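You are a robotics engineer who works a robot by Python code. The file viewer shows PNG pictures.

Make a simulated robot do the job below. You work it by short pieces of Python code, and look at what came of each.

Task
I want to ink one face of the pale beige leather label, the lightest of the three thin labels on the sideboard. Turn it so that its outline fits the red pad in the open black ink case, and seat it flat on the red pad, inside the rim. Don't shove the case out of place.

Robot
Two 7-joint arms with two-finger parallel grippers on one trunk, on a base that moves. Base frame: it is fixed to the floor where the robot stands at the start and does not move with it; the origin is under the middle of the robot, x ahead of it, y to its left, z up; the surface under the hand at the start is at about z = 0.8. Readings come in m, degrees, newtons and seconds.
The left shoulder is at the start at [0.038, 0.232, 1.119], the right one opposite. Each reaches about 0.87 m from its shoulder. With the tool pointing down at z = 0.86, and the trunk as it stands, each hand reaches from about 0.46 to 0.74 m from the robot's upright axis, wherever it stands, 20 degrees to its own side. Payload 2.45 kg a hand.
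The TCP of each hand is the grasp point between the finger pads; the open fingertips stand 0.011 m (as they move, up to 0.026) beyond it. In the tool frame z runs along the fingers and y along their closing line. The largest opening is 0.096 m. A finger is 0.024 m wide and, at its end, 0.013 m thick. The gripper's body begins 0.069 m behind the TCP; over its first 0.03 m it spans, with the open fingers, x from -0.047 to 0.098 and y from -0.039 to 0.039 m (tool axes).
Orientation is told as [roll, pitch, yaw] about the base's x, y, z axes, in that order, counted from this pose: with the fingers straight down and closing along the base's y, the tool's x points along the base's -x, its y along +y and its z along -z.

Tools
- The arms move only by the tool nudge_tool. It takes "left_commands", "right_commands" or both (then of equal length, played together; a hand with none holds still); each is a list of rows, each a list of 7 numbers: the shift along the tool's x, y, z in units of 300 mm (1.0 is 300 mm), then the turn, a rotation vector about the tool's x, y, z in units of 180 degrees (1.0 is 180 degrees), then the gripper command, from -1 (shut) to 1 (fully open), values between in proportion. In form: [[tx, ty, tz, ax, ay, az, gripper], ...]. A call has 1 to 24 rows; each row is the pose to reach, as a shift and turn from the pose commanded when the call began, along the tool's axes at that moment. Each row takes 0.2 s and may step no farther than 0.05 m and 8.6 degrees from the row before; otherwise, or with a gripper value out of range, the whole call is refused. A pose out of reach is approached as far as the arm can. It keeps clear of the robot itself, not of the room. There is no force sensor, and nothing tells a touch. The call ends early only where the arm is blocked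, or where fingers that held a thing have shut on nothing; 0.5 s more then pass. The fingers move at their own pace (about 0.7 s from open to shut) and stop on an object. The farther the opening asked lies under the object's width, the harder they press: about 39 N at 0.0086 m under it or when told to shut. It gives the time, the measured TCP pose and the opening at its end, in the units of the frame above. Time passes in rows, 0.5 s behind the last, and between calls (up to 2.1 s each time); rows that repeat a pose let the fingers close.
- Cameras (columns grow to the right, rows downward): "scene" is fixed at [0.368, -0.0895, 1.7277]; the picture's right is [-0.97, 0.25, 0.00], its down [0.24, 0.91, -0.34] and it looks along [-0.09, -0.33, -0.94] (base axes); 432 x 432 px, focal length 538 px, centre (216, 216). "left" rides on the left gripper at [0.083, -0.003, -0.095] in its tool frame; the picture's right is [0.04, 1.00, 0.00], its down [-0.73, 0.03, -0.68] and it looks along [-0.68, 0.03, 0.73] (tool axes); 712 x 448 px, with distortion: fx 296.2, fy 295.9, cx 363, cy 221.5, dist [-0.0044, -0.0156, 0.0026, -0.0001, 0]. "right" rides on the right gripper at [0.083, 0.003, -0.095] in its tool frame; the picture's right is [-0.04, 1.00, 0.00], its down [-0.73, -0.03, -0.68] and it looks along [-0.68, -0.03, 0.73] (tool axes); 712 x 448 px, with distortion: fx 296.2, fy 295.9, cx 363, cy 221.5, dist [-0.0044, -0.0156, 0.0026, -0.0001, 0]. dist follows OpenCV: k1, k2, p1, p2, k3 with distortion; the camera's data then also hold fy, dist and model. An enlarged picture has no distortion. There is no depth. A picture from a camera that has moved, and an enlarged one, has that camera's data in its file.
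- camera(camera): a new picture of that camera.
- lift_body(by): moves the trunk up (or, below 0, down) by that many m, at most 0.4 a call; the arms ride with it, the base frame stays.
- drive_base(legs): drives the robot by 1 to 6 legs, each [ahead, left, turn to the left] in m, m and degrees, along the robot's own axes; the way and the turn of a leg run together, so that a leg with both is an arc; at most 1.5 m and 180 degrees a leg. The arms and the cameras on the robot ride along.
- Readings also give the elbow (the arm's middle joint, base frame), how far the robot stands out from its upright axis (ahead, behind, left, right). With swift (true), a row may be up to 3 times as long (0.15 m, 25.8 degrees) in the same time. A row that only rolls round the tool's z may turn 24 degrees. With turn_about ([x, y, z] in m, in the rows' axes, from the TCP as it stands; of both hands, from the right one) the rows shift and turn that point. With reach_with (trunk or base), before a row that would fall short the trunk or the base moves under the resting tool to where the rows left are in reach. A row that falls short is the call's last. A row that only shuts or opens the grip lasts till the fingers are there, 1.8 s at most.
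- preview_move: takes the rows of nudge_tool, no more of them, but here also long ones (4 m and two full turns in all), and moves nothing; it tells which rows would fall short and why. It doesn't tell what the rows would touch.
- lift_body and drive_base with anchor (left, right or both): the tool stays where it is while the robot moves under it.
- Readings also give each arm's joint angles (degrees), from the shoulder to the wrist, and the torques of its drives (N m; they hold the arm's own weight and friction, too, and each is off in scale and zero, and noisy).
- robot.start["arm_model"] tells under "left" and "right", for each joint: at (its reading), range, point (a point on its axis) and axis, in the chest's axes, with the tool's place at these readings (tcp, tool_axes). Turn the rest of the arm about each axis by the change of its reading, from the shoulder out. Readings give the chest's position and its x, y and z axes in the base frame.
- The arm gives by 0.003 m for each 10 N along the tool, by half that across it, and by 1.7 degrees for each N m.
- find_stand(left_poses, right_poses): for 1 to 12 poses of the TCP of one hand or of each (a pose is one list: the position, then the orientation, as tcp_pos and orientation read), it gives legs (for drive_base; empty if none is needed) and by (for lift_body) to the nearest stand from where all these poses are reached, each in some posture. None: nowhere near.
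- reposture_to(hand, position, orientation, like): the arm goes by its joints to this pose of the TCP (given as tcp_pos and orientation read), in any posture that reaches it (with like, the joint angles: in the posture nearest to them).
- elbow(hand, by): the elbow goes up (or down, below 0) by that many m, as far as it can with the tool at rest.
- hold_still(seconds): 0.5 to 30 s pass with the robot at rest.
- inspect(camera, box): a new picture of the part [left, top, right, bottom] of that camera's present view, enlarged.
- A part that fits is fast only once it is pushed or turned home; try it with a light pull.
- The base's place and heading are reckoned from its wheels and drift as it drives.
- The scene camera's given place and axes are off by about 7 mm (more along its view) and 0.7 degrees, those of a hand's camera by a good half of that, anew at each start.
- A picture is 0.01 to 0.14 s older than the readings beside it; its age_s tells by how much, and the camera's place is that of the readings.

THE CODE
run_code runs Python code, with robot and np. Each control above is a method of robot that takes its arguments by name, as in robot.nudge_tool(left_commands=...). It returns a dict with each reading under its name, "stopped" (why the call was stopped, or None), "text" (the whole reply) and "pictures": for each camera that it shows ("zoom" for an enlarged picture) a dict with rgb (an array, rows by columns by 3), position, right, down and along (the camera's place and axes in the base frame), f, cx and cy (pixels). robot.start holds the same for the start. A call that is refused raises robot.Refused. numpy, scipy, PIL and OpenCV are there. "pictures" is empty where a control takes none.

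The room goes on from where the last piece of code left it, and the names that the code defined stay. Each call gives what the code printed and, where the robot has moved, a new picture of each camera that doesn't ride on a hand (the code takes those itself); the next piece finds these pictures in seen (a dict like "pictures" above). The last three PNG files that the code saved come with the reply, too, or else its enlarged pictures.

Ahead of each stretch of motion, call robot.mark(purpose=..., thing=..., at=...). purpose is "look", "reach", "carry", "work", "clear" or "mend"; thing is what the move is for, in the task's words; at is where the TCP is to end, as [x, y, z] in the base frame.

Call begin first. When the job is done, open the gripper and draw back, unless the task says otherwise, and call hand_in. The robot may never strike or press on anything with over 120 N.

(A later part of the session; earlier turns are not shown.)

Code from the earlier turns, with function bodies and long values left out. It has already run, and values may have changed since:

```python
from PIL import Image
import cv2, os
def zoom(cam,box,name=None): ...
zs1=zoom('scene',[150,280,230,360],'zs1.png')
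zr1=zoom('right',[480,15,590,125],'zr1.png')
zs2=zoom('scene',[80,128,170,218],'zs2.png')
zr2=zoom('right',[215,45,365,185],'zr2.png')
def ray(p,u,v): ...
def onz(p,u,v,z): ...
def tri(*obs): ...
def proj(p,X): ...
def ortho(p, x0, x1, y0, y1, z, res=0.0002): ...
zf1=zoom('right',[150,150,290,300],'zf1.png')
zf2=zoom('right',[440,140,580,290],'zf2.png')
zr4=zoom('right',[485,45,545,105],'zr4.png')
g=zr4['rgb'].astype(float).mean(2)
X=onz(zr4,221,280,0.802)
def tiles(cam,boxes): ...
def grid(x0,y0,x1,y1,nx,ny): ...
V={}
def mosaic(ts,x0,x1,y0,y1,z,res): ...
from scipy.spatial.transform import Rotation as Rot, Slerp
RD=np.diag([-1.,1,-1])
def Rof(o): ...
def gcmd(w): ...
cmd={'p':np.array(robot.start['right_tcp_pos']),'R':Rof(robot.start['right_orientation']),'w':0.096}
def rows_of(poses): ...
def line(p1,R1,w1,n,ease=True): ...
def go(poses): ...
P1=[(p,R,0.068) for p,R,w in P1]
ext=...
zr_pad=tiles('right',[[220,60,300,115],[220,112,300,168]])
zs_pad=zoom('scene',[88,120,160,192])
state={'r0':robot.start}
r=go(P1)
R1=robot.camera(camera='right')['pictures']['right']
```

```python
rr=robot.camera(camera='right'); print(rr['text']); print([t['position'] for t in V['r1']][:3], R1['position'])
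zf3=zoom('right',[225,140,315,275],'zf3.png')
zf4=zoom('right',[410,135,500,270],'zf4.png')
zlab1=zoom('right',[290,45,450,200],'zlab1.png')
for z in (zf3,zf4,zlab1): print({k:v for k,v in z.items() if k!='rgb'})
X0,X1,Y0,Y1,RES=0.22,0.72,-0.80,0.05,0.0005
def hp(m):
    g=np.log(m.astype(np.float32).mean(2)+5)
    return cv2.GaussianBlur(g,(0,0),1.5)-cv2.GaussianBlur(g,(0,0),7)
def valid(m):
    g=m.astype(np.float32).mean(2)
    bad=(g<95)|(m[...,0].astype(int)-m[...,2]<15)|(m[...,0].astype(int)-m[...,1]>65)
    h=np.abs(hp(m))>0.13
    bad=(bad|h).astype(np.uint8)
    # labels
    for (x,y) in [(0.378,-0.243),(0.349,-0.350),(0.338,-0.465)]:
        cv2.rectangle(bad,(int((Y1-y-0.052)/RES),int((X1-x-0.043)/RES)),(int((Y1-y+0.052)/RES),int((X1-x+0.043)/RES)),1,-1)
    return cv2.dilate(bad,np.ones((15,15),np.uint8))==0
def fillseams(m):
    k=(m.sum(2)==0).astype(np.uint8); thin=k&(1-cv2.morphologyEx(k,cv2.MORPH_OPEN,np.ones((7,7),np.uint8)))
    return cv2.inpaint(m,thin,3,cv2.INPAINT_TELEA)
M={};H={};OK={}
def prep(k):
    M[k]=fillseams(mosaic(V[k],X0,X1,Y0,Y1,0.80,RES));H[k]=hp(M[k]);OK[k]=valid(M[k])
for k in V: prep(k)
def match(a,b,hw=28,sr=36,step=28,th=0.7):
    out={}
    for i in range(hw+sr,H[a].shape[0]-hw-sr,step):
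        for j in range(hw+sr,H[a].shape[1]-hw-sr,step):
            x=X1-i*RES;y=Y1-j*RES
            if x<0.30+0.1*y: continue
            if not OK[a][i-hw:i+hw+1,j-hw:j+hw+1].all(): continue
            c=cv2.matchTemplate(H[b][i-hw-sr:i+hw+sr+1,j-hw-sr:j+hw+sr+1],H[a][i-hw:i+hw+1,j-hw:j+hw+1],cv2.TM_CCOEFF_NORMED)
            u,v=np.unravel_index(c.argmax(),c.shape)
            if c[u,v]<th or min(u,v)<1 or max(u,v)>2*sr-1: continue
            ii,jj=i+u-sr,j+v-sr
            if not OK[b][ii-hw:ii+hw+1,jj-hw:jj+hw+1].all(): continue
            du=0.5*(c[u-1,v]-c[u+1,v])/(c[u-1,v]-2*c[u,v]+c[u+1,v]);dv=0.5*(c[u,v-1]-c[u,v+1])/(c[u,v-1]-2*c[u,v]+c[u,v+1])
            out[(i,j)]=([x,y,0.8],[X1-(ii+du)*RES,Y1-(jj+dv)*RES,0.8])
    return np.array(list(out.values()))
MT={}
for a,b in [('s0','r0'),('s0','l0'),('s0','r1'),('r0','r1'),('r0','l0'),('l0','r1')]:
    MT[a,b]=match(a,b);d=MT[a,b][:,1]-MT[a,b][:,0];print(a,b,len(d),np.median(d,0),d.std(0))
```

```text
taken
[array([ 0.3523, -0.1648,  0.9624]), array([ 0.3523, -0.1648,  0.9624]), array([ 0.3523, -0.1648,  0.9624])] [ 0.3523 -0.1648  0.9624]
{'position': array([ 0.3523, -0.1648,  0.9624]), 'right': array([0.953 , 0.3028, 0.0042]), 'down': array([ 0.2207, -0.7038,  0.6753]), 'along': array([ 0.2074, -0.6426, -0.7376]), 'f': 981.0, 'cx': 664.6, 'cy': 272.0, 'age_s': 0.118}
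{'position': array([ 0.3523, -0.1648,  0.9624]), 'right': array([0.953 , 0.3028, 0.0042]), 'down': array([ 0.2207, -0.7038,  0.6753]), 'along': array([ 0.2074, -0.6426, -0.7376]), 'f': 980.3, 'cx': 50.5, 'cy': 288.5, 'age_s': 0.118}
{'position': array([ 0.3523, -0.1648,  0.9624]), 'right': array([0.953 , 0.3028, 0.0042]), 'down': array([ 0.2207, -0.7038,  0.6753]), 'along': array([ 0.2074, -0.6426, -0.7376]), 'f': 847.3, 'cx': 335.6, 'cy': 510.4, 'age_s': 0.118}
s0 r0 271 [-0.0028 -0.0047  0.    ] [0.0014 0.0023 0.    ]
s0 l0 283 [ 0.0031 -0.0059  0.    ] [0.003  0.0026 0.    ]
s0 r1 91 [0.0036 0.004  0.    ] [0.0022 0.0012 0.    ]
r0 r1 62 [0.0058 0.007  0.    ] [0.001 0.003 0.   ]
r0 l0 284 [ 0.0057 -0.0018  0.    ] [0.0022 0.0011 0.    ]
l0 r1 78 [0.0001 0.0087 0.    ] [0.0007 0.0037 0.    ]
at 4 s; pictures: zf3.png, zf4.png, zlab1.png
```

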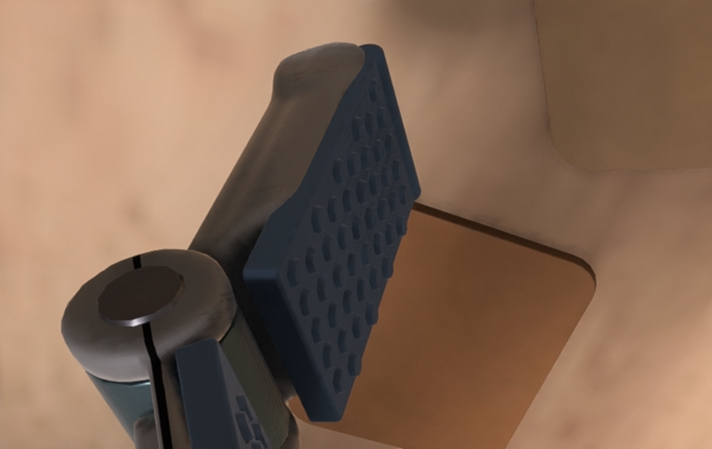

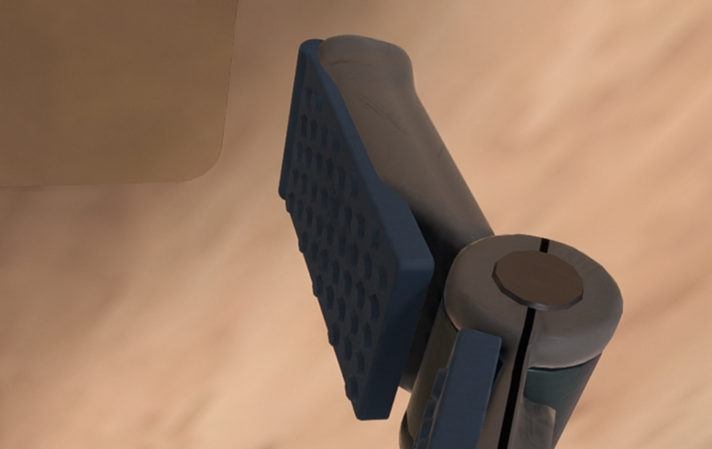

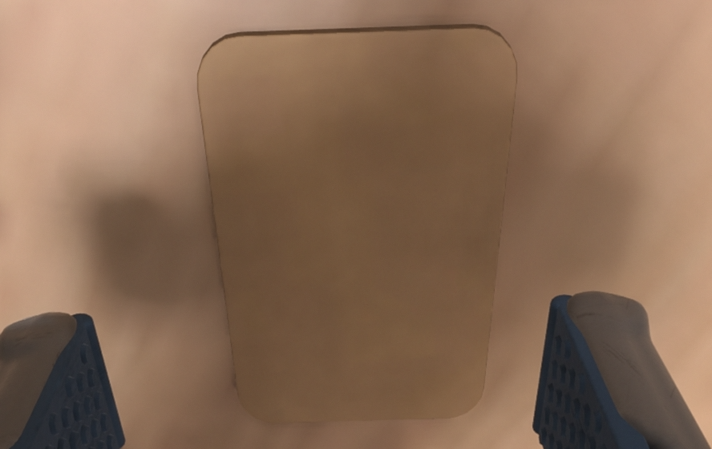

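```python
from scipy.optimize import least_squares
def camR(p): 
    U,_,Vt=np.linalg.svd(np.stack([p['right'],p['down'],p['along']],1)); return U@Vt
def fix(p,e,e2=None):
    C=camR(p); C2=C@Rot.from_rotvec(e[3:]).as_matrix(); pos=p['position']+C@e[:3]
    if e2 is not None:
        C2=Rot.from_rotvec(e2[3:]).as_matrix()@C2; pos=pos+e2[:3]
    q=dict(p);q.update(position=pos,right=C2[:,0],down=C2[:,1],along=C2[:,2]);return q
def tool(k): return np.array(state[k]['right_tcp_pos']),Rof(state[k]['right_orientation'])
for k in ('r0','r1'):
    t,Rt=tool(k); print(k,Rt.T@(V[k][0]['position']-t),Rot.from_matrix(Rt.T@camR(V[k][0])).as_euler('xyz',degrees=True))
FF=[('r0',0.0958,zf1,[(413,56),(463,188),(357,420),(271,289),(130,312)],zf2,[(261,59),(226,198),(334,429),(399,289),(545,304)]),
    ('r1',0.068,zf3,[(381,46),(421,196),(340,421),(277,272),(140,293)],zf4,[(302,42),(279,193),(359,420),(399,265),(539,277)])]
def solve(usef=True,verbose=True):
    views=[k for k in V if k[0]!='s']
    def unpack(x):
        E={'s':x[0:6],'l':x[6:12],'r':x[12:18]};zt=x[18];fp=x[19:28]
        E2={k:x[28+6*i:34+6*i] for i,k in enumerate(views)}
        return E,zt,fp,E2
    def res(x):
        E,zt,fp,E2=unpack(x);out=[]
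        def hit(k,P):
            p=V[k][0];q=fix(p,E[k[0]],E2.get(k));d=(P-p['position'])@camR(p)@camR(q).T
            return q['position']+d*((zt-q['position'][2])/d[:,2])[:,None]
        for (a,b),m in MT.items():
            if len(m)==0: continue
            d=((hit(a,m[:,0])-hit(b,m[:,1]))[:,:2]/0.0004).ravel()
            out.append(np.sign(d)*np.sqrt(np.log1p(d**2)))
        n=sum(map(len,out))
        for i,(k,w,pa,A,pb,B) in enumerate(FF):
            t,Rt=tool(k);dz=fp[8]*i
            F=np.array([[fp[0],fp[1],fp[2]],[-fp[0],fp[1],fp[2]],[-fp[3],fp[1],fp[4]],[fp[3],fp[1],fp[4]],[fp[5],fp[6],fp[7]]])+[0,w/2,dz]
            for p,U,s in((pa,A,-1),(pb,B,1)):
                out.append(((proj(fix(p,E['r']),t+(F*[1,s,1])@Rt.T)-np.array(U)-0.5)/(3 if usef else 300)).ravel())
        out.append([(fp[0]-0.012)/0.0007,fp[1]/0.0007,(fp[2]-0.011)/0.0007,(fp[3]-0.012)/0.001,(fp[5]-0.014)/0.005])
        out+= [E['s']/np.r_[[.005,.005,.008],[.009]*3],E['l']/np.r_[[.003]*3,[.005]*3],E['r']/np.r_[[.003]*3,[.005]*3]]
        for k in views: out.append(E2[k]/np.r_[[.0007]*3,[.002]*3])
        res.n=n
        return np.concatenate(out)
    x0=np.zeros(28+6*len(views));x0[18]=0.8;x0[19:28]=[.012,0,.011,.012,-.025,.014,.015,-.03,.008]
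    s=least_squares(res,x0,x_scale=0.001)
    E,zt,fp,E2=unpack(s.x);sd=np.sqrt(np.diag(np.linalg.inv(s.jac.T@s.jac)))
    if verbose:
        print('zt',zt,sd[18],'med',np.median(np.abs(s.fun[:res.n]))*0.4,'mm');print(E);print('sd r',sd[12:18]);print('fp',fp);print(E2);print(s.fun[res.n:res.n+45].round(1))
    return E,zt,fp,E2
solve(False)
E,zt,fp,E2=solve(True)
```

```text
r0 [ 0.0822  0.0025 -0.0947] [-42.8283   0.0674  92.3883]
r1 [ 0.0819  0.0027 -0.0945] [-42.7818   0.0512  92.2713]
zt 0.8063049555799454 0.0024852538236826657 med 0.08237427004069364 mm
{'s': array([-0.0033,  0.007 , -0.0045,  0.0066, -0.0023,  0.0155]), 'l': array([-0.0013, -0.001 ,  0.0011, -0.0063,  0.0032, -0.0091]), 'r': array([ 0.0027,  0.0068,  0.004 , -0.0066, -0.0014,  0.0016])}
sd r [0.001  0.0017 0.0017 0.0014 0.0024 0.0025]
fp [ 0.012   0.      0.011   0.012  -0.0372  0.014   0.0112 -0.0417  0.008 ]
{'r0': array([ 0.    ,  0.0004,  0.    ,  0.0006,  0.0002, -0.0009]), 'l0': array([ 0.    , -0.0001, -0.0001, -0.0006, -0.001 ,  0.0014]), 'r1': array([-0.0001, -0.0005,  0.0001, -0.0014,  0.0002,  0.0005])}
[ 0.  -0.1  0.  -0.1  0.  -0.   0.  -0.   0.  -0.  -0.  -0.1 -0.  -0.1
 -0.  -0.  -0.  -0.  -0.  -0.   0.  -0.1  0.  -0.1  0.   0.  -0.   0.
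 -0.   0.  -0.  -0.1 -0.  -0.1 -0.   0.  -0.   0.  -0.   0.  -0.   0.
 -0.  -0.   0. ]
zt 0.800862719697527 0.0012082353072584303 med 0.08318546019241119 mm
{'s': array([-0.0029,  0.0081, -0.0023,  0.0061, -0.0019,  0.0151]), 'l': array([-0.0004, -0.0043,  0.0036, -0.0062,  0.0035, -0.0091]), 'r': array([ 0.0024,  0.0029,  0.0069, -0.0046, -0.001 ,  0.0014])}
sd r [0.0002 0.0005 0.001  0.0014 0.0019 0.0013]
fp [ 0.0119  0.0009  0.0105  0.0117 -0.0322  0.0137  0.0122 -0.0365  0.0101]
{'r0': array([ 0.0002,  0.0005,  0.0004,  0.0006, -0.002 , -0.001 ]), 'l0': array([-0.    , -0.    , -0.0003, -0.0006, -0.001 ,  0.0014]), 'r1': array([-0.0002, -0.0006, -0.    , -0.0032, -0.0001,  0.0004])}
[-1.8 -0.6 -1.2 -0.6  1.8  0.8  1.9  0.4  0.8  0.2  2.3 -0.8  1.9 -1.
 -1.4  0.4 -0.9  0.4  0.8 -0.  -2.3 -0.7 -2.3 -1.9  1.2  0.9  0.9  0.4
 -0.5 -0.3  1.7 -0.7  1.7 -0.8 -2.3  1.1 -1.8  0.6 -0.5  0.1 -0.1  1.3
 -0.7 -0.3 -0.1]
at 4 s; pictures: none, as the robot has not moved
```

```python
def F(p,k): return fix(p,E[k[0]],E2.get(k))
def frameview(ps,c,ang,z,hx,hy,res=0.0002):
    a=np.radians(ang);ex=np.array([np.cos(a),np.sin(a),0]);ey=np.array([-np.sin(a),np.cos(a),0])
    us=np.arange(-hx,hx+1e-9,res);vs=np.arange(hy,-hy-1e-9,-res)
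    U,W=np.meshgrid(us,vs);P=np.array([c[0],c[1],z])+U.ravel()[:,None]*ex+W.ravel()[:,None]*ey
    acc=np.zeros(U.shape+(3,));Wt=np.zeros(U.shape)
    for p in ps:
        uv=proj(p,P).astype(np.float32);u=uv[:,0].reshape(U.shape);v=uv[:,1].reshape(U.shape);h,w=p['rgb'].shape[:2]
        wt=np.clip(np.minimum(np.minimum(u-1,w-1-u),np.minimum(v-1,h-1-v)),0,None)
        acc+=cv2.remap(p['rgb'],u-.5,v-.5,cv2.INTER_CUBIC)*wt[...,None];Wt+=wt
    return (acc/np.maximum(Wt,1e-6)[...,None]).astype(np.uint8)
def rectfit(sides,ang0):
    # sides: points on +long end, -long end, +side, -side
    def res(x):
        a=np.radians(x[2]);ex=np.array([np.cos(a),np.sin(a)]);ey=np.array([-ex[1],ex[0]]);o=[]
        for S,(e,h) in zip(sides,[(ex,x[3]),(-ex,x[3]),(ey,x[4]),(-ey,x[4])]):
            if len(S): o+=list((np.array(S)[:,:2]-x[:2])@e-h/2)
        return np.array(o)*1000
    c=np.concatenate([s for s in sides if len(s)]).mean(0)
    s=least_squares(res,[c[0],c[1],ang0,.08,.055]);return s.x,np.abs(s.fun).max()
q=F(zlab1,'r1');zl=zt+0.003
lab,err=rectfit([[onz(q,*u,zl) for u in S] for S in ([(245,37),(350,33),(465,29)],[(290,422),(430,418)],[(200,100),(215,228),(232,375)],[(516,90),(502,230),(487,375)])],110)
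print('label',lab,err)
print('pad')
for s,r in zip([(338,57),(88,67)],[(171,91),(197,339)]):
    print(tri((F(zs2,'s0'),*s),(F(zr2,'r0'),*r)))
print('rim')
for s,r in zip([(349,43),(76,54),(71,213),(351,203)],[(153,83),(186,347),(353,372),(358,118)]):
    print(tri((F(zs2,'s0'),*s),(F(zr2,'r0'),*r)))
ims=[frameview([F(p,k)],lab[:2],lab[2],zl,0.05,0.04) for p,k in((zs1,'s0'),(zr1,'r0'),(zlab1,'r1'))]
for im in ims: cv2.rectangle(im,(int(250-lab[3]/4e-4),int(200-lab[4]/4e-4)),(int(250+lab[3]/4e-4),int(200+lab[4]/4e-4)),(0,255,0),1)
Image.fromarray(np.hstack(ims)).save('lab.png')
ims=[frameview([F(p,k) for p in ps],(0.42,-0.566),-12,0.812,0.07,0.055,0.00018) for ps,k in(([zs_pad],'s0'),(zr_pad,'r0'))]
Image.fromarray((255*(np.hstack(ims)/255.)**0.6).astype(np.uint8)).save('pad.png')
```

```text
label [  0.3845  -0.2429 109.1185   0.0791   0.055 ] 0.38632452671786766
pad
(array([ 0.3687, -0.5884,  0.8123]), [np.float64(0.0003001759359349439), np.float64(0.0003001759359349763)])
(array([ 0.4655, -0.6106,  0.8138]), [np.float64(4.072966326082592e-05), np.float64(4.0729663261014656e-05)])
rim
(array([ 0.3634, -0.5897,  0.8202]), [np.float64(0.000407627053544105), np.float64(0.0004076270535442429)])
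(array([ 0.4688, -0.6166,  0.8146]), [np.float64(0.00038450634736836097), np.float64(0.00038450634736831413)])
(array([ 0.4837, -0.5478,  0.8159]), [np.float64(0.0008308576320055792), np.float64(0.0008308576320056008)])
(array([ 0.3785, -0.5219,  0.819 ]), [np.float64(3.4890530086841523e-06), np.float64(3.4890530087823065e-06)])
at 4 s; pictures: lab.png, pad.png
```

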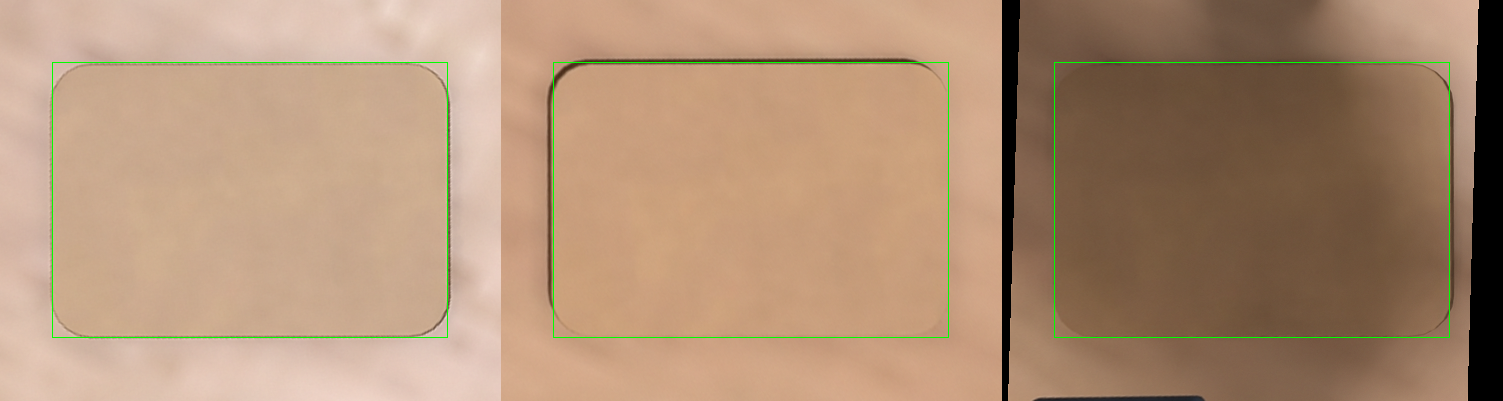

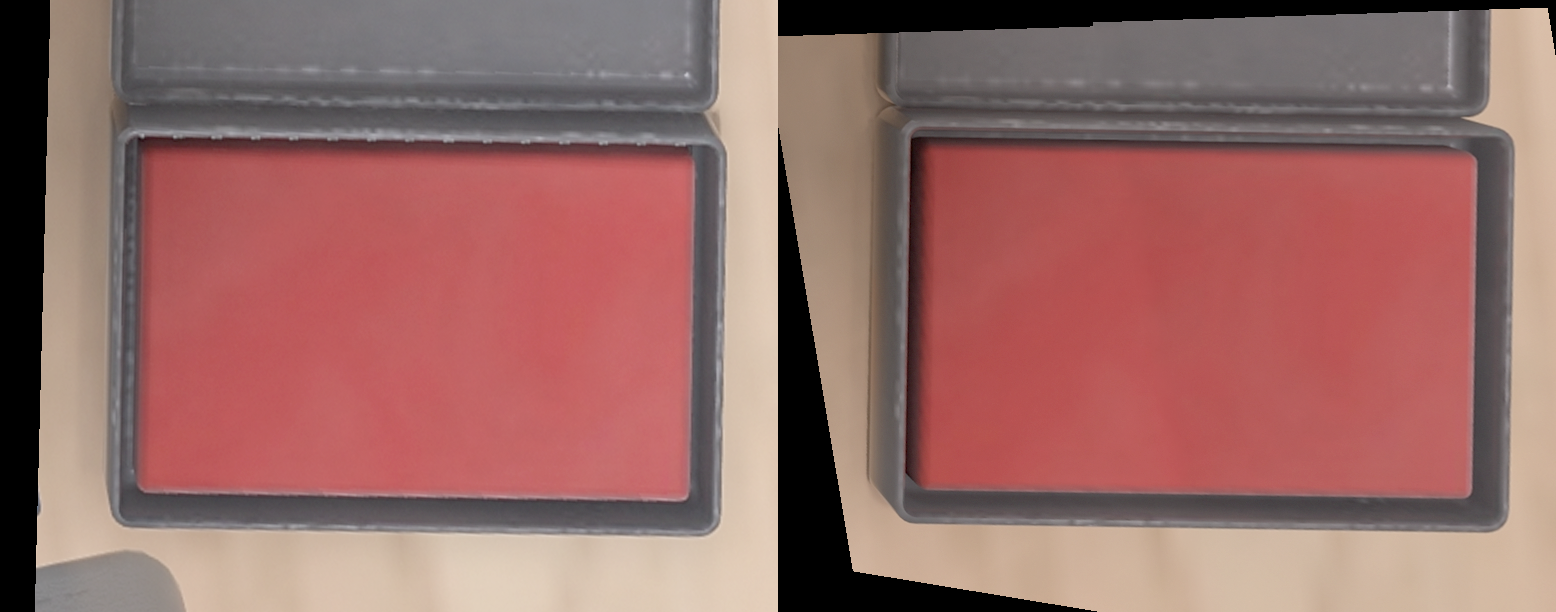

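```python
def sync(r):
    cmd['p']=np.array(r['right_tcp_pos']);cmd['R']=Rof(r['right_orientation'])
sync(r)
tg=[0.3845,-0.2429,0.8240]
robot.mark(purpose='reach',thing='pale beige leather label',at=tg)
P2=line(tg,Rof([0,0,-70.9]),0.063,5)
# finish the sideways part early
for i,(p,R,w) in enumerate(P2):
    k=min(1,(i+1)/3); p[:2]=cmd['p'][:2]+(np.array(tg[:2])-cmd['p'][:2])*k; P2[i]=(p,R,0.063)
r=go(P2);state['r2']=r
R2=robot.camera(camera='right')['pictures']['right']
V['r2']=tiles('right',grid(0,0,712,360,4,3))
zlab2=zoom('right',[255,70,465,260],'zlab2.png')
za=zoom('right',[255,140,325,210],'za.png');zb=zoom('right',[400,135,470,205],'zb.png')
```

```text
Traceback (most recent call last):
  File "code12", line 4, in <module>
    sync(r)
    ~~~~^^^
  File "code12", line 3, in sync
    cmd['p']=np.array(r['right_tcp_pos']);cmd['R']=Rof(r['right_orientation'])
                      ~^^^^^^^^^^^^^^^^^
TypeError: tuple indices must be integers or slices, not str
at 4 s; pictures: none, as the robot has not moved
```

```python
sync(state['r1'])
tg=[0.3845,-0.2429,0.8240]
robot.mark(purpose='reach',thing='pale beige leather label',at=tg)
P2=line(tg,Rof([0,0,-70.9]),0.063,5)
for i,(p,R,w) in enumerate(P2):
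    k=min(1,(i+1)/3); p[:2]=cmd['p'][:2]+(np.array(tg[:2])-cmd['p'][:2])*k; P2[i]=(p,R,0.063)
state['r2']=go(P2)
R2=robot.camera(camera='right')['pictures']['right']
V['r2']=tiles('right',grid(0,0,712,360,4,3))
zlab2=zoom('right',[255,70,465,260],'zlab2.png')
za=zoom('right',[255,140,325,210],'za.png');zb=zoom('right',[400,135,470,205],'zb.png')
```

```text
time_s: 5.0
left_tcp_pos: [0.377, -0.0715, 1.0612]
left_orientation: [0.1, 0.1, -0.1]
left_gripper_width: 0.0958
left_joint angles: [105.4, 5.8, -75.3, 99.1, -77.1, 103.6, -83.8]
left_joint torques: [18.02, 1.56, 9.48, -1.69, 0.05, 0.01, 0.0]
left_elbow: [0.3757, 0.2364, 1.1917]
right_tcp_pos: [0.383, -0.246, 0.8222]
right_orientation: [-0.1, -0.2, -71.1]
right_gripper_width: 0.0629
right_joint angles: [-50.8, 138.1, 29.5, 126.4, 91.0, -47.5, 141.7]
right_joint torques: [20.89, 1.64, 3.73, -0.12, -0.11, 0.09, 0.06]
right_elbow: [0.2718, -0.4486, 1.2484]
right joints allow a turn about the tool's z of: [30.0, -310.0]
trunk travel left (down, up): [-0.287, 0.279]
robot x, y, heading: [0.0003, -0.0005, -0.1]
stands out: [0.454, 0.276, 0.3, 0.532]
chest position: [0.0233, -0.0024, 1.121]
chest axes: [[0.9959, 0.0001, -0.0907], [0.0, 1.0, 0.002], [0.0907, -0.0019, 0.9959]]
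stopped None
at 5 s; pictures: scene, zlab2.png, za.png, zb.png
```

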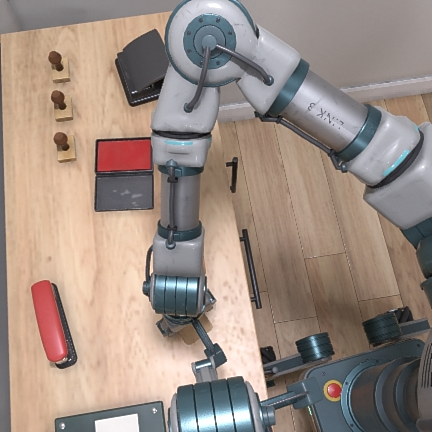

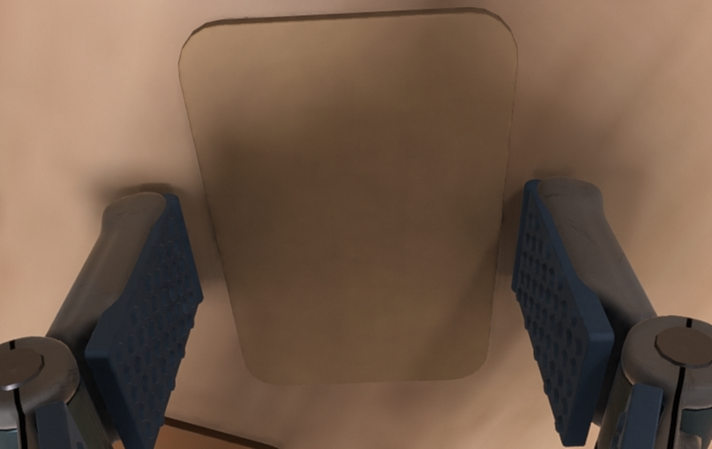

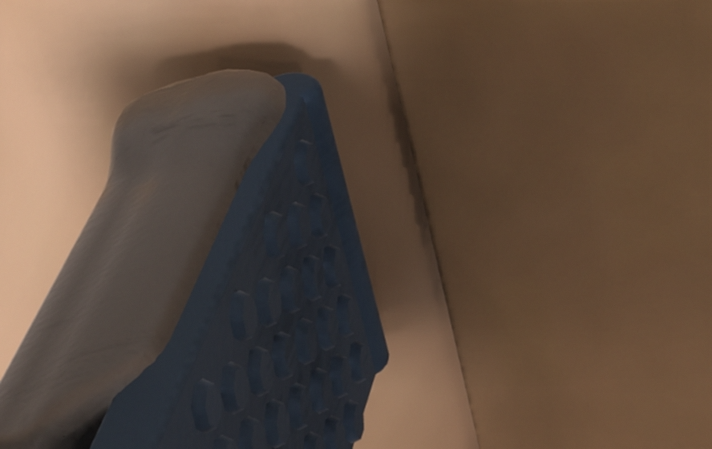

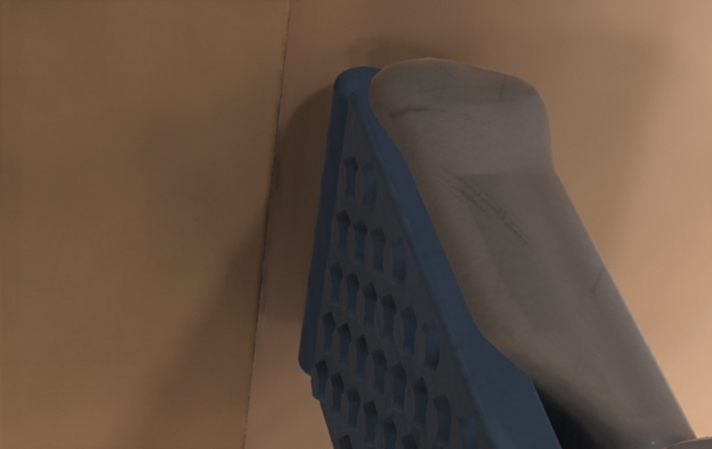

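```python
prep('r2')
for a in ('s0','r0','l0','r1'):
    MT[a,'r2']=match(a,'r2');print(a,len(MT[a,'r2']))
E,zt,fp,E2=solve(True)
q=F(zlab2,'r2')
S2=([(230,24),(340,18),(460,12)],[(290,385),(440,380)],[(182,90),(211,220),(243,355)],[(516,70),(502,210),(488,345)])
for z in (zt+0.002,zt+0.003,zt+0.004):
    print(z,rectfit([[onz(q,*u,z) for u in S] for S in S2],110))
q1=F(zlab1,'r1')
print(rectfit([[onz(q1,*u,zt+0.003) for u in S] for S in ([(245,37),(350,33),(465,29)],[(290,422),(430,418)],[(200,100),(215,228),(232,375)],[(516,90),(502,230),(487,375)])],110))
def intool(p,k):
    t,Rt=tool(k);q=fix(p,E['r'])
    q.update(position=Rt.T@(q['position']-t),right=Rt.T@q['right'],down=Rt.T@q['down'],along=Rt.T@q['along']);return q
for z in (0.020,0.021,0.022,0.023):
    a=[onz(intool(za,'r2'),*u,z) for u in((321,76),(390,366))];b=[onz(intool(zb,'r2'),*u,z) for u in((335,70),(298,368))]
    print(z,a,b,b[0][1]-a[0][1],b[1][1]-a[1][1])
    print('   ',rectfit([[onz(intool(zlab2,'r2'),*u,z) for u in S] for S in (S2[0],S2[1],S2[3],S2[2])],0))
```

```text
s0 63
r0 29
l0 42
r1 44
zt 0.7998761956665423 0.001051104263157325 med 0.08278758234573791 mm
{'s': array([-0.0021,  0.0087, -0.0035,  0.0067, -0.0023,  0.0151]), 'l': array([ 0.0001, -0.0048,  0.0034, -0.0063,  0.0034, -0.0093]), 'r': array([ 0.0025,  0.0029,  0.0064, -0.0054, -0.0014,  0.0013])}
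sd r [0.0002 0.0005 0.001  0.0011 0.0017 0.0013]
fp [ 0.012   0.0011  0.0105  0.0117 -0.0324  0.0139  0.0124 -0.0367  0.0101]
{'r0': array([-0.    ,  0.0002,  0.    ,  0.0007, -0.001 , -0.0007]), 'l0': array([-0.0001,  0.    , -0.0003, -0.0006, -0.001 ,  0.0015]), 'r1': array([-0.0005, -0.0007, -0.001 , -0.0023,  0.    ,  0.0008]), 'r2': array([ 0.0005,  0.0004,  0.0013, -0.0019, -0.    , -0.0006])}
[-1.7 -0.6 -1.1 -0.6  2.   0.8  2.   0.5  0.8  0.2  2.3 -0.7  1.9 -1.
 -1.5  0.5 -1.   0.4  0.8  0.1 -2.4 -0.7 -2.4 -1.9  1.1  0.9  0.8  0.4
 -0.6 -0.4  1.8 -0.7  1.8 -0.8 -2.3  1.1 -1.7  0.6 -0.5  0.1 -0.   1.5
 -0.7 -0.3 -0. ]
0.8018761956665423 (array([  0.3844,  -0.2433, 109.3541,   0.0802,   0.0549]), np.float64(0.11909803262367263))
0.8028761956665423 (array([  0.3842,  -0.2426, 109.3541,   0.0795,   0.0545]), np.float64(0.11805429709075763))
0.8038761956665423 (array([  0.384 ,  -0.242 , 109.3541,   0.0788,   0.054 ]), np.float64(0.11701056158208017))
(array([  0.3842,  -0.2427, 109.1297,   0.0793,   0.0551]), np.float64(0.3879343967127351))
0.02 [array([ 0.014 , -0.0303,  0.02  ]), array([-0.0107, -0.0305,  0.02  ])] [array([0.0142, 0.0323, 0.02  ]), array([-0.0105,  0.0325,  0.02  ])] 0.06259457483949374 0.06298327953206188
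    (array([ 0.0035,  0.0018, -0.4763,  0.0787,  0.0541]), np.float64(0.12993022254060085))
0.021 [array([ 0.0134, -0.0306,  0.021 ]), array([-0.0115, -0.0308,  0.021 ])] [array([0.0136, 0.0326, 0.021 ]), array([-0.0113,  0.0327,  0.021 ])] 0.06314958499203041 0.06354173623010619
    (array([ 0.0028,  0.0018, -0.4763,  0.0794,  0.0546]), np.float64(0.13108225416525246))
0.022 [array([ 0.0128, -0.0309,  0.022 ]), array([-0.0123, -0.0311,  0.022 ])] [array([0.0131, 0.0328, 0.022 ]), array([-0.0121,  0.033 ,  0.022 ])] 0.06370459514456708 0.06410019292815047
    (array([ 0.0022,  0.0018, -0.4763,  0.0801,  0.0551]), np.float64(0.13223433733967893))
0.023 [array([ 0.0123, -0.0312,  0.023 ]), array([-0.0131, -0.0314,  0.023 ])] [array([0.0125, 0.0331, 0.023 ]), array([-0.0128,  0.0332,  0.023 ])] 0.06425960529710378 0.06465864962619478
    (array([ 0.0015,  0.0017, -0.4763,  0.0808,  0.0556]), np.float64(0.13338639523401835))
at 5 s; pictures: none, as the robot has not moved
```

```python
# true commanded pose (chain of commands)
Rc1=Rof([0,0,-70]);pc1=np.array([0.378,-0.244,0.865]);t1,Rm1=tool('r1')
cmd['p']=pc1+Rc1@Rm1.T@(np.array(tg)-t1);cmd['R']=Rc1@Rm1.T@Rof([0,0,-70.9])
print(cmd['p'],Rot.from_matrix(cmd['R']@RD).as_euler('xyz',degrees=True))
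pg=cmd['p']+cmd['R']@np.array([0.002,0.0007,0.0019]);Rg=Rof([0,-0.1,-70.7])
robot.mark(purpose='reach',thing='pale beige leather label',at=[float(v) for v in pg])
state['r3']=go([(pg,Rg,0.063),(pg,Rg,0.050)])
zlab3=zoom('right',[255,70,465,260],'zlab3.png')
za3=zoom('right',[265,140,335,210],'za.png');zb3=zoom('right',[390,135,460,205],'zb.png')
```

```text
[ 0.3846 -0.2451  0.8215] [ -0.1958  -0.3028 -70.799 ]
time_s: 5.7
left_tcp_pos: [0.3753, -0.0715, 1.0621]
left_orientation: [0.1, 0.1, -0.1]
left_gripper_width: 0.0958
left_joint angles: [105.3, 5.8, -75.3, 99.1, -77.1, 103.6, -83.8]
left_joint torques: [17.1, 1.62, 8.96, -1.75, 0.0, -0.07, -0.07]
left_elbow: [0.3757, 0.2364, 1.1917]
right_tcp_pos: [0.3833, -0.2421, 0.8246]
right_orientation: [0.0, -0.1, -71.1]
right_gripper_width: 0.0535
right_joint angles: [-50.9, 138.3, 29.8, 126.2, 91.4, -47.5, 141.5]
right_joint torques: [17.19, 2.21, 2.74, -0.72, -0.11, 0.49, 0.01]
right_elbow: [0.2735, -0.4502, 1.2471]
right joints allow a turn about the tool's z of: [30.0, -310.0]
trunk travel left (down, up): [-0.287, 0.279]
robot x, y, heading: [0.0003, -0.0005, -0.1]
stands out: [0.453, 0.276, 0.3, 0.53]
chest position: [0.0213, -0.0017, 1.1195]
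chest axes: [[0.996, 0.0001, -0.0893], [0.0001, 1.0, 0.0018], [0.0893, -0.0018, 0.996]]
stopped None
at 6 s; pictures: scene, zlab3.png, za.png, zb.png
```

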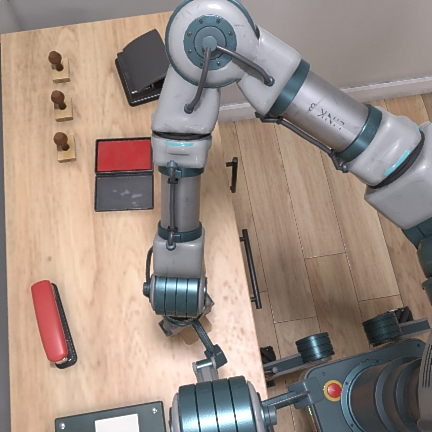

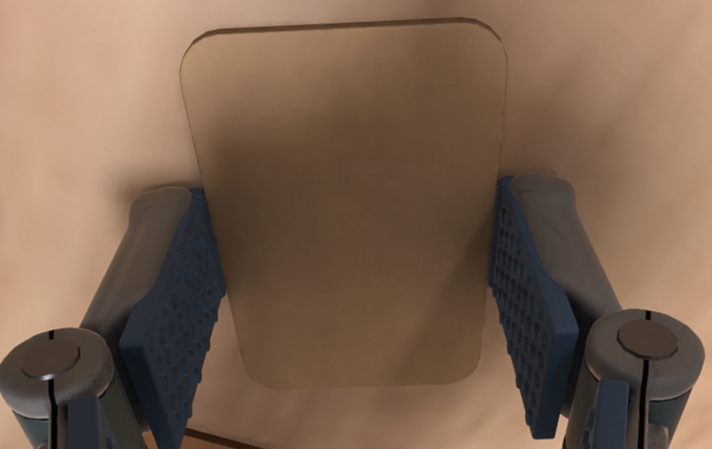

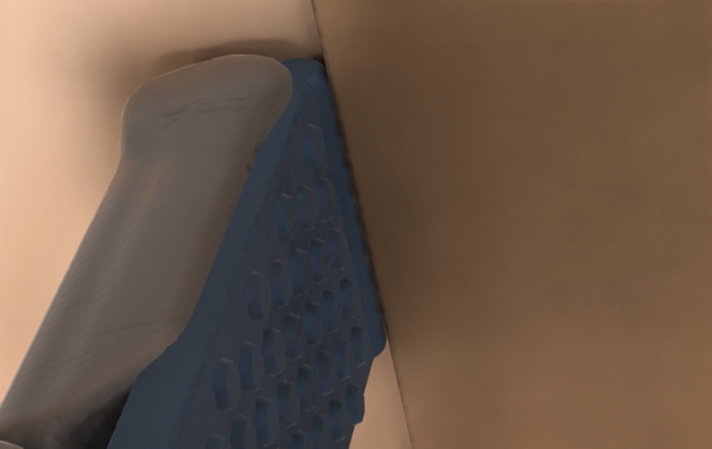

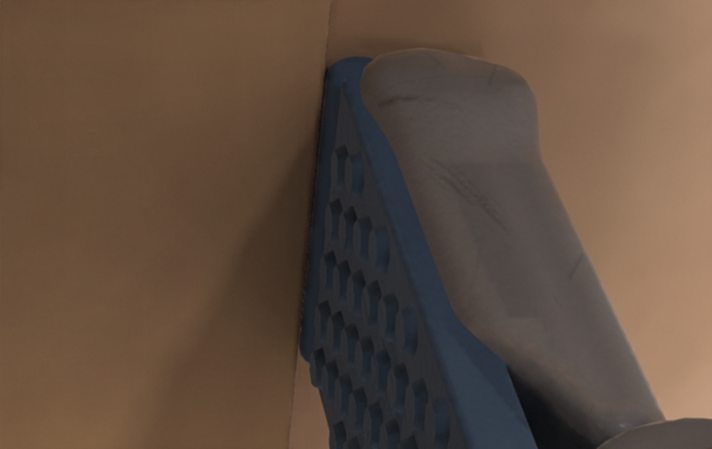

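```python
robot.mark(purpose='carry',thing='pale beige leather label',at=[0.424,-0.569,0.842])
state['r4']=go(line(cmd['p']+[0,-0.001,0.034],cmd['R'],0.050,4))
zlab4=zoom('right',[255,70,465,260],'zlab4.png')
R4=robot.camera(camera='right')['pictures']['right']
Image.fromarray(R4['rgb']).save('r4.png')
zl4=zoom('left',[120,0,280,140],'zl4.png')
V['r4']=tiles('right',grid(0,0,712,360,4,3))
```

```text
time_s: 6.9
left_tcp_pos: [0.3757, -0.0733, 1.0598]
left_orientation: [0.1, 0.1, -0.1]
left_gripper_width: 0.0958
left_joint angles: [105.4, 5.8, -75.3, 99.1, -77.1, 103.6, -83.8]
left_joint torques: [17.32, 1.45, 9.18, -1.73, 0.04, -0.05, -0.05]
left_elbow: [0.3757, 0.2364, 1.1917]
right_tcp_pos: [0.3841, -0.2439, 0.8541]
right_orientation: [0.0, -0.1, -71.1]
right_gripper_width: 0.0535
right_joint angles: [-45.7, 136.5, 30.4, 127.9, 96.2, -50.7, 138.6]
right_joint torques: [18.79, 3.36, 3.88, -1.01, 0.07, 0.03, 0.1]
right_elbow: [0.2577, -0.4538, 1.2667]
right joints allow a turn about the tool's z of: [30.0, -310.0]
trunk travel left (down, up): [-0.287, 0.279]
robot x, y, heading: [0.0003, -0.0005, -0.1]
stands out: [0.454, 0.276, 0.3, 0.539]
chest position: [0.0233, -0.0018, 1.1199]
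chest axes: [[0.9959, 0.0002, -0.0903], [0.0, 1.0, 0.0021], [0.0903, -0.002, 0.9959]]
stopped None
at 7 s; pictures: scene, zlab4.png, r4.png, zl4.png
```

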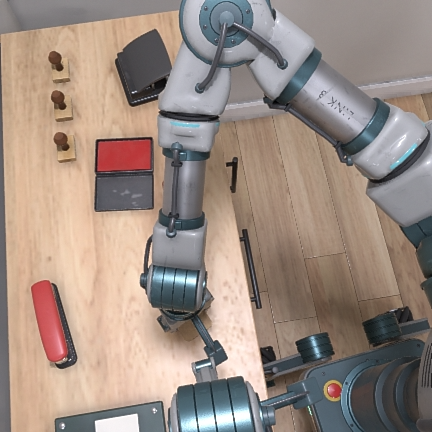

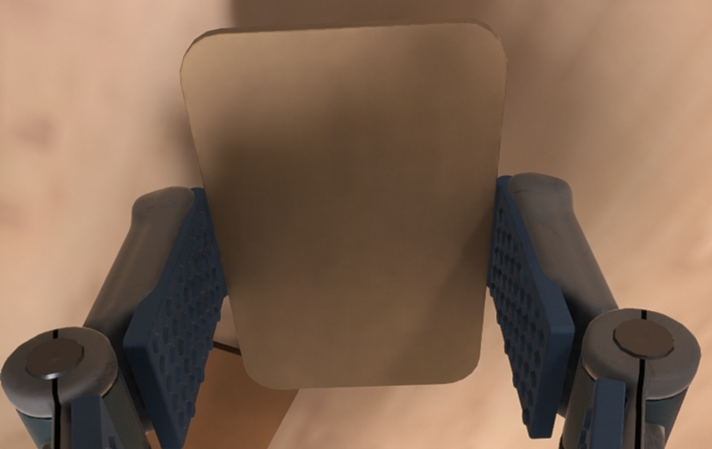

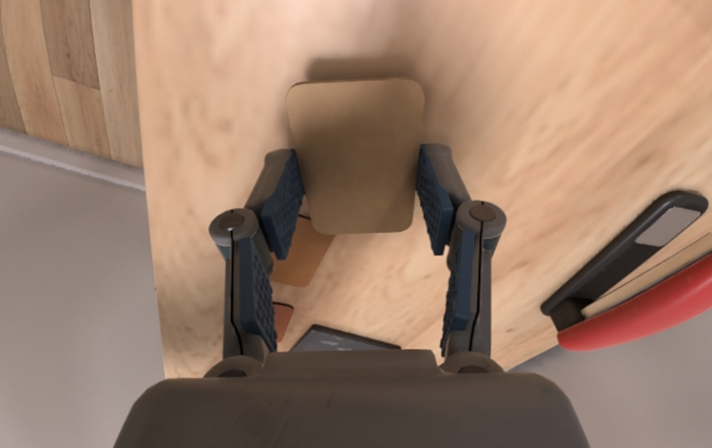

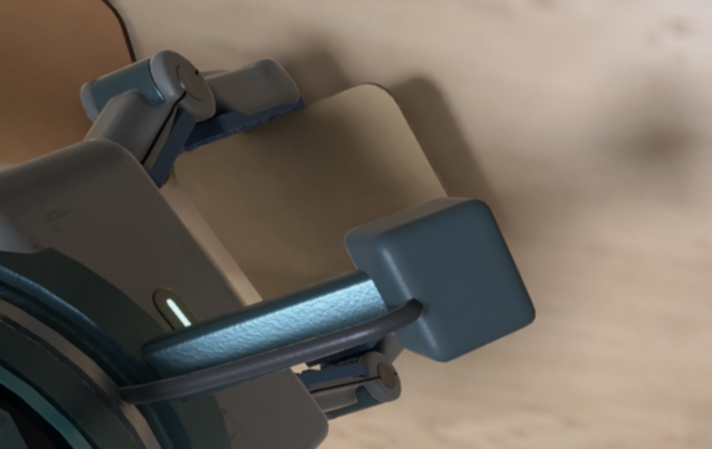

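```python
P3=line([0.4242,-0.5700,0.856],Rof([0,0,-13.0]),0.050,14)
p0=cmd['p'].copy()
for i,(p,R,w) in enumerate(P3):
    k=(p[1]-p0[1])/(-0.57-p0[1]); p[2]+=0.022*np.sin(np.pi*min(k,1))**0.7 if k<0.9999 else 0
print(robot.preview_move(right_commands=rows_of(P3))['text'])
robot.mark(purpose='carry',thing='pale beige leather label',at=[0.424,-0.570,0.842])
state['r5']=go(P3)
R5=robot.camera(camera='right')['pictures']['right']
Image.fromarray(R5['rgb']).save('r5.png')
V['r5']=tiles('right',grid(0,0,712,360,4,3))
zlab5=zoom('right',[235,30,485,260],'zlab5.png')
zc5=zoom('right',[265,30,450,140],'zc5.png')
```

```text
every row is in reach
time_s: 10.2
left_tcp_pos: [0.3757, -0.0733, 1.0598]
left_orientation: [0.1, 0.1, -0.1]
left_gripper_width: 0.0958
left_joint angles: [105.2, 6.1, -75.3, 99.4, -77.1, 103.6, -83.8]
left_joint torques: [17.29, 1.86, 9.42, -1.46, 0.08, 0.02, 0.0]
left_elbow: [0.376, 0.2387, 1.1909]
right_tcp_pos: [0.422, -0.568, 0.8568]
right_orientation: [0.0, -0.3, -13.2]
right_gripper_width: 0.0535
right_joint angles: [-33.1, 104.0, 17.9, 90.9, 101.1, -68.7, 18.8]
right_joint torques: [15.36, 9.55, 5.69, -1.07, 0.1, -0.08, 0.16]
right_elbow: [0.117, -0.5616, 1.1748]
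right joints allow a turn about the tool's z of: [180.0, -190.0]
trunk travel left (down, up): [-0.287, 0.279]
robot x, y, heading: [0.0003, -0.0005, -0.1]
stands out: [0.471, 0.276, 0.299, 0.643]
chest position: [0.0226, -0.0043, 1.1205]
chest axes: [[0.996, 0.0003, -0.0896], [0.0, 1.0, 0.0036], [0.0896, -0.0036, 0.996]]
stopped None
at 10 s; pictures: scene, r5.png, zlab5.png, zc5.png
```

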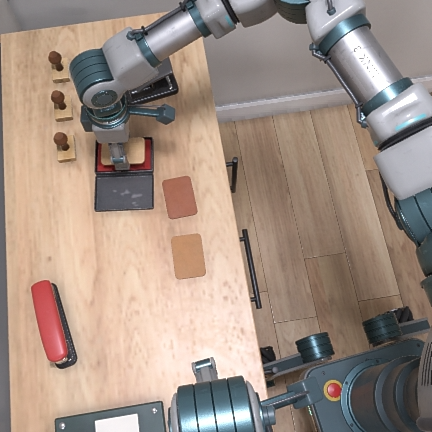

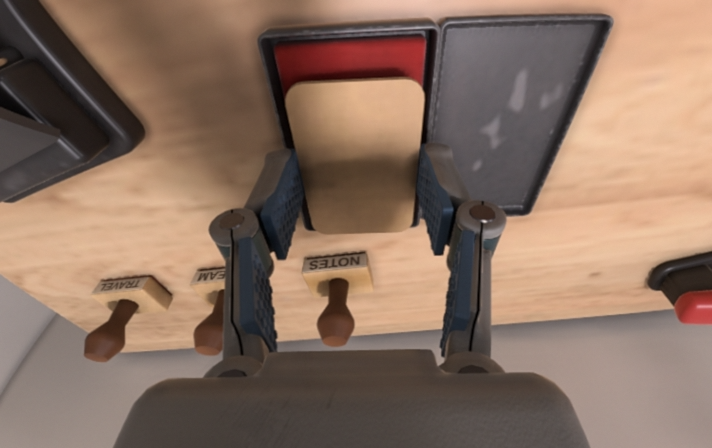

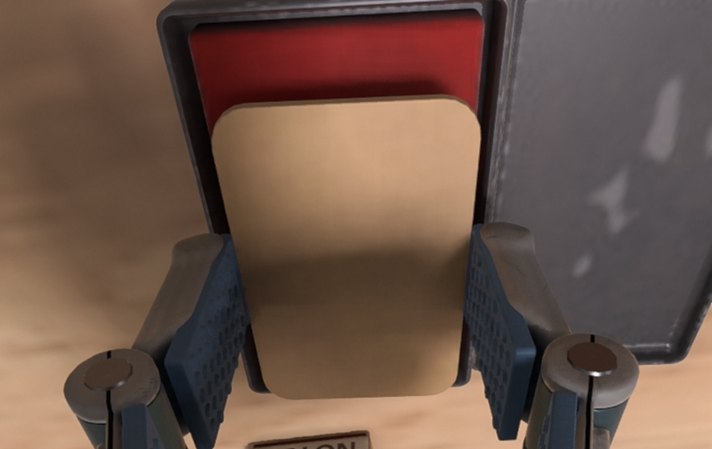

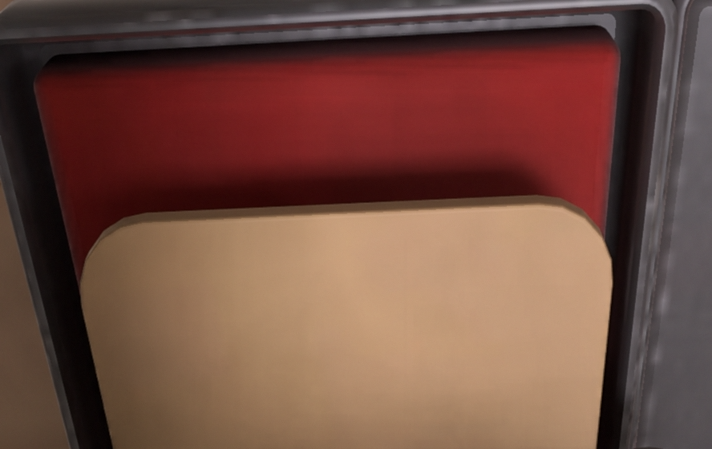

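```python
prep('r5');prep('r4')
for a in ('s0','r0'):
    for b in ('r4','r5'):
        MT[a,b]=match(a,b);print(a,b,len(MT[a,b]))
E,zt,fp,E2=solve(True)
zc5a=zoom('right',[245,10,355,90]);zc5b=zoom('right',[345,5,455,85]);zc5c=zoom('right',[285,170,440,250]);zc5d=zoom('right',[260,70,450,190])
zs5=zoom('scene',[88,120,160,192],'zs5.png')
ims=[frameview([F(p,k) for p in ps],(0.4242,-0.570),-13,0.816,0.065,0.045,0.00017) for ps,k in(([zs_pad],'s0'),(zr_pad,'r0'),([zc5a,zc5b,zc5c,zc5d],'r5'),([zs5],'s0'))]
ims=[(255*(im/255.)**0.55).astype(np.uint8) for im in ims]
Image.fromarray(np.vstack([np.hstack(ims[:2]),np.hstack(ims[2:])])).save('pad.png');print(ims[0].shape)
S5=([(255,106),(340,102),(430,98)],[(300,399),(425,395)],[(214,165),(236,260),(260,365)],[(481,150),(472,235),(460,360)])
for z in (0.021,0.022,0.023):
    print(z,rectfit([[onz(intool(zlab5,'r5'),*u,z) for u in S] for S in (S5[0],S5[1],S5[3],S5[2])],0))
```

```text
s0 r4 97
s0 r5 103
r0 r4 51
r0 r5 100
zt 0.7990758529127384 0.0009470561521778048 med 0.08706826956377293 mm
{'s': array([-0.0018,  0.009 , -0.0035,  0.0069, -0.0024,  0.0148]), 'l': array([ 0.0004, -0.0054,  0.0036, -0.0063,  0.0035, -0.0095]), 'r': array([ 0.0024,  0.0028,  0.0065, -0.0062, -0.0005,  0.0015])}
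sd r [0.0002 0.0005 0.0009 0.0009 0.0014 0.0012]
fp [ 0.012   0.001   0.0105  0.0117 -0.0323  0.0139  0.0123 -0.0367  0.0101]
{'r0': array([-0.0003,  0.0002, -0.0003, -0.0001, -0.0001, -0.0009]), 'l0': array([-0.0001,  0.    , -0.0003, -0.0006, -0.001 ,  0.0015]), 'r1': array([-0.0007, -0.0005, -0.0015, -0.0017,  0.0009,  0.0007]), 'r2': array([ 0.0003,  0.0006,  0.0007, -0.0013,  0.0009, -0.0008]), 'r4': array([ 0.0004, -0.0005,  0.0011, -0.0008, -0.0022, -0.0007]), 'r5': array([ 0.0003, -0.    ,  0.0003,  0.0004, -0.0016,  0.0012])}
[-1.8 -0.6 -1.2 -0.6  2.   0.8  2.   0.5  0.8  0.2  2.3 -0.7  1.9 -1.
 -1.6  0.5 -1.   0.4  0.8  0.  -2.4 -0.7 -2.4 -2.   1.2  0.9  0.9  0.4
 -0.5 -0.3  1.8 -0.7  1.8 -0.9 -2.3  1.1 -1.7  0.6 -0.5  0.1 -0.   1.5
 -0.8 -0.3 -0. ]
(530, 765, 3)
0.021 (array([ 0.0017, -0.0002, -0.1498,  0.0779,  0.0528]), np.float64(0.09754629646650456))
0.022 (array([ 0.0011, -0.0002, -0.1498,  0.0786,  0.0533]), np.float64(0.09841838459569152))
0.023 (array([ 0.0004, -0.0003, -0.1498,  0.0793,  0.0537]), np.float64(0.09929045862279787))
at 10 s; pictures: zs5.png, pad.png
```

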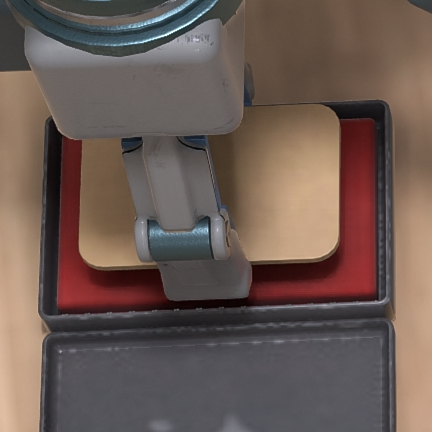

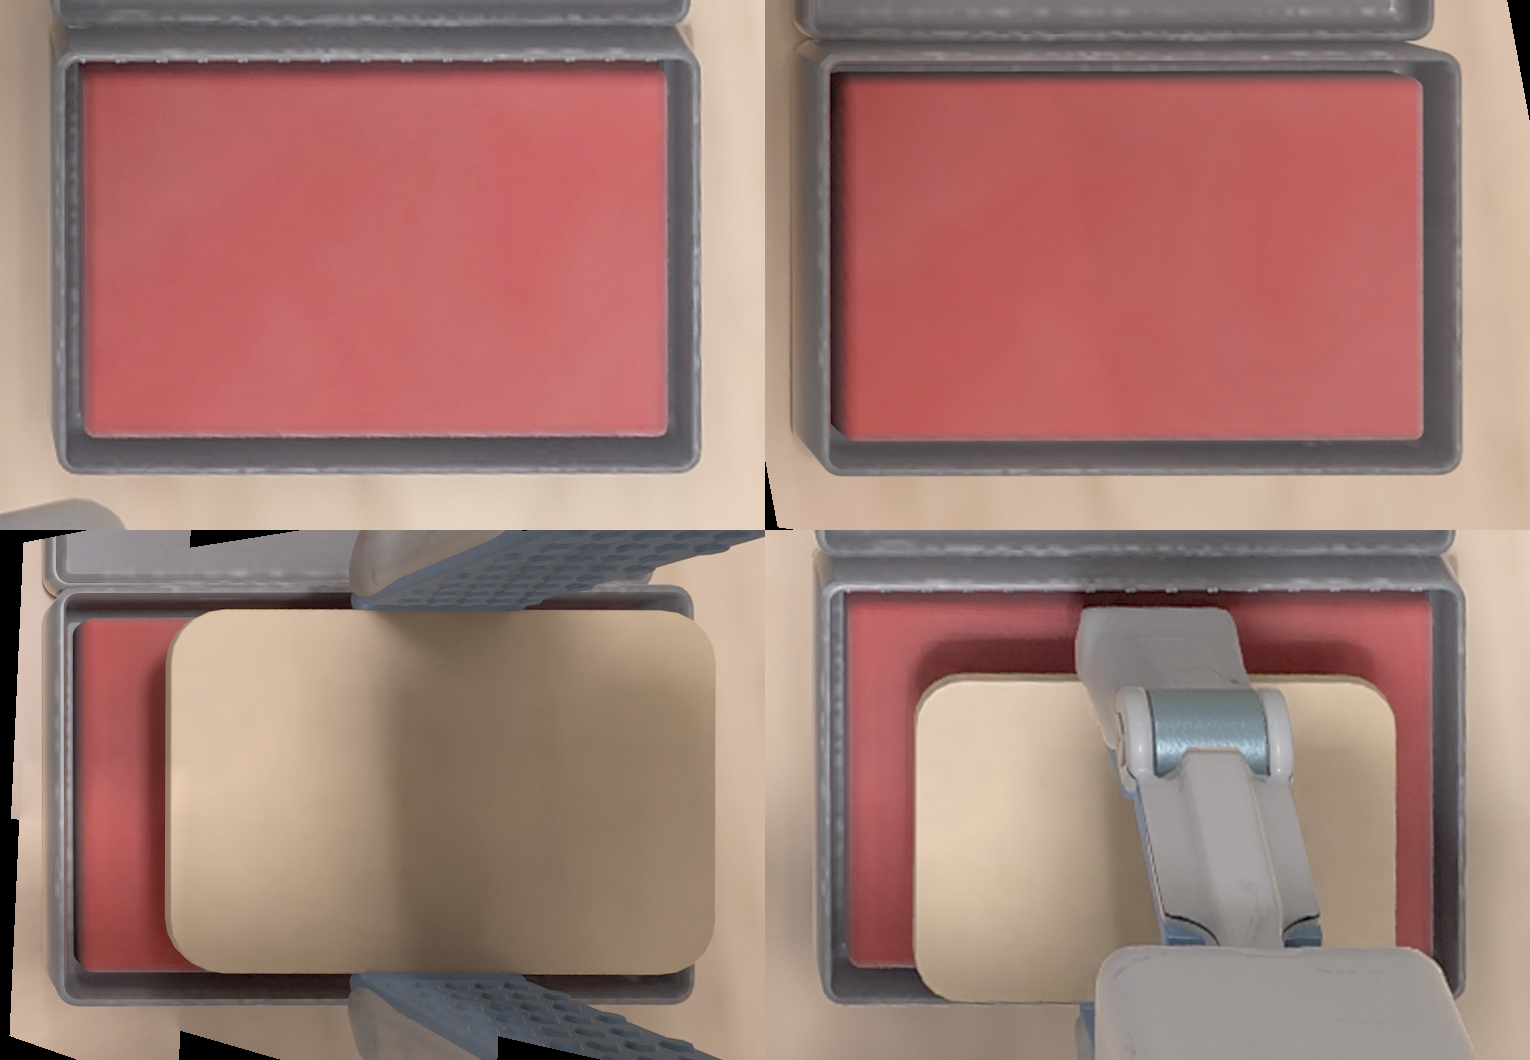

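```python
robot.mark(purpose='carry',thing='pale beige leather label',at=[0.4247,-0.5702,0.840])
state['r6']=go(line([0.4247,-0.5702,0.8400],Rof([0,0.1,-12.9]),0.050,4))
zlab6=zoom('right',[235,40,485,270],'zlab6.png')
zc6a=zoom('right',[240,30,360,160]);zc6b=zoom('right',[345,30,470,160]);zc6c=zoom('right',[270,150,450,270])
zs6=zoom('scene',[88,120,160,192],'zs6.png')
q=[intool(p,'r6') for p in (zc6a,zc6b,zc6c)]
im=frameview(q,(0,0),0,0.0255,0.065,0.048,0.00012)
Image.fromarray((255*(im/255.)**0.55).astype(np.uint8)).save('pad.png');print(im.shape)
```

```text
time_s: 11.8
left_tcp_pos: [0.3759, -0.0734, 1.0597]
left_orientation: [0.1, 0.1, -0.1]
left_gripper_width: 0.0958
left_joint angles: [105.2, 6.1, -75.3, 99.4, -77.1, 103.6, -83.8]
left_joint torques: [17.49, 0.93, 9.13, -1.61, 0.06, -0.02, 0.01]
left_elbow: [0.376, 0.2387, 1.1909]
right_tcp_pos: [0.4238, -0.5685, 0.8422]
right_orientation: [0.1, -0.2, -13.3]
right_gripper_width: 0.0535
right_joint angles: [-36.6, 105.0, 18.2, 89.9, 102.0, -65.7, 18.4]
right_joint torques: [15.75, 9.67, 5.48, -1.39, 0.03, -0.03, 0.09]
right_elbow: [0.1266, -0.5653, 1.1744]
right joints allow a turn about the tool's z of: [180.0, -190.0]
trunk travel left (down, up): [-0.287, 0.279]
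robot x, y, heading: [0.0003, -0.0005, -0.1]
stands out: [0.473, 0.276, 0.299, 0.643]
chest position: [0.0228, -0.0044, 1.1204]
chest axes: [[0.996, 0.0003, -0.0898], [0.0, 1.0, 0.0036], [0.0898, -0.0036, 0.996]]
stopped None
(801, 1084, 3)
at 12 s; pictures: scene, zlab6.png, zs6.png, pad.png
```

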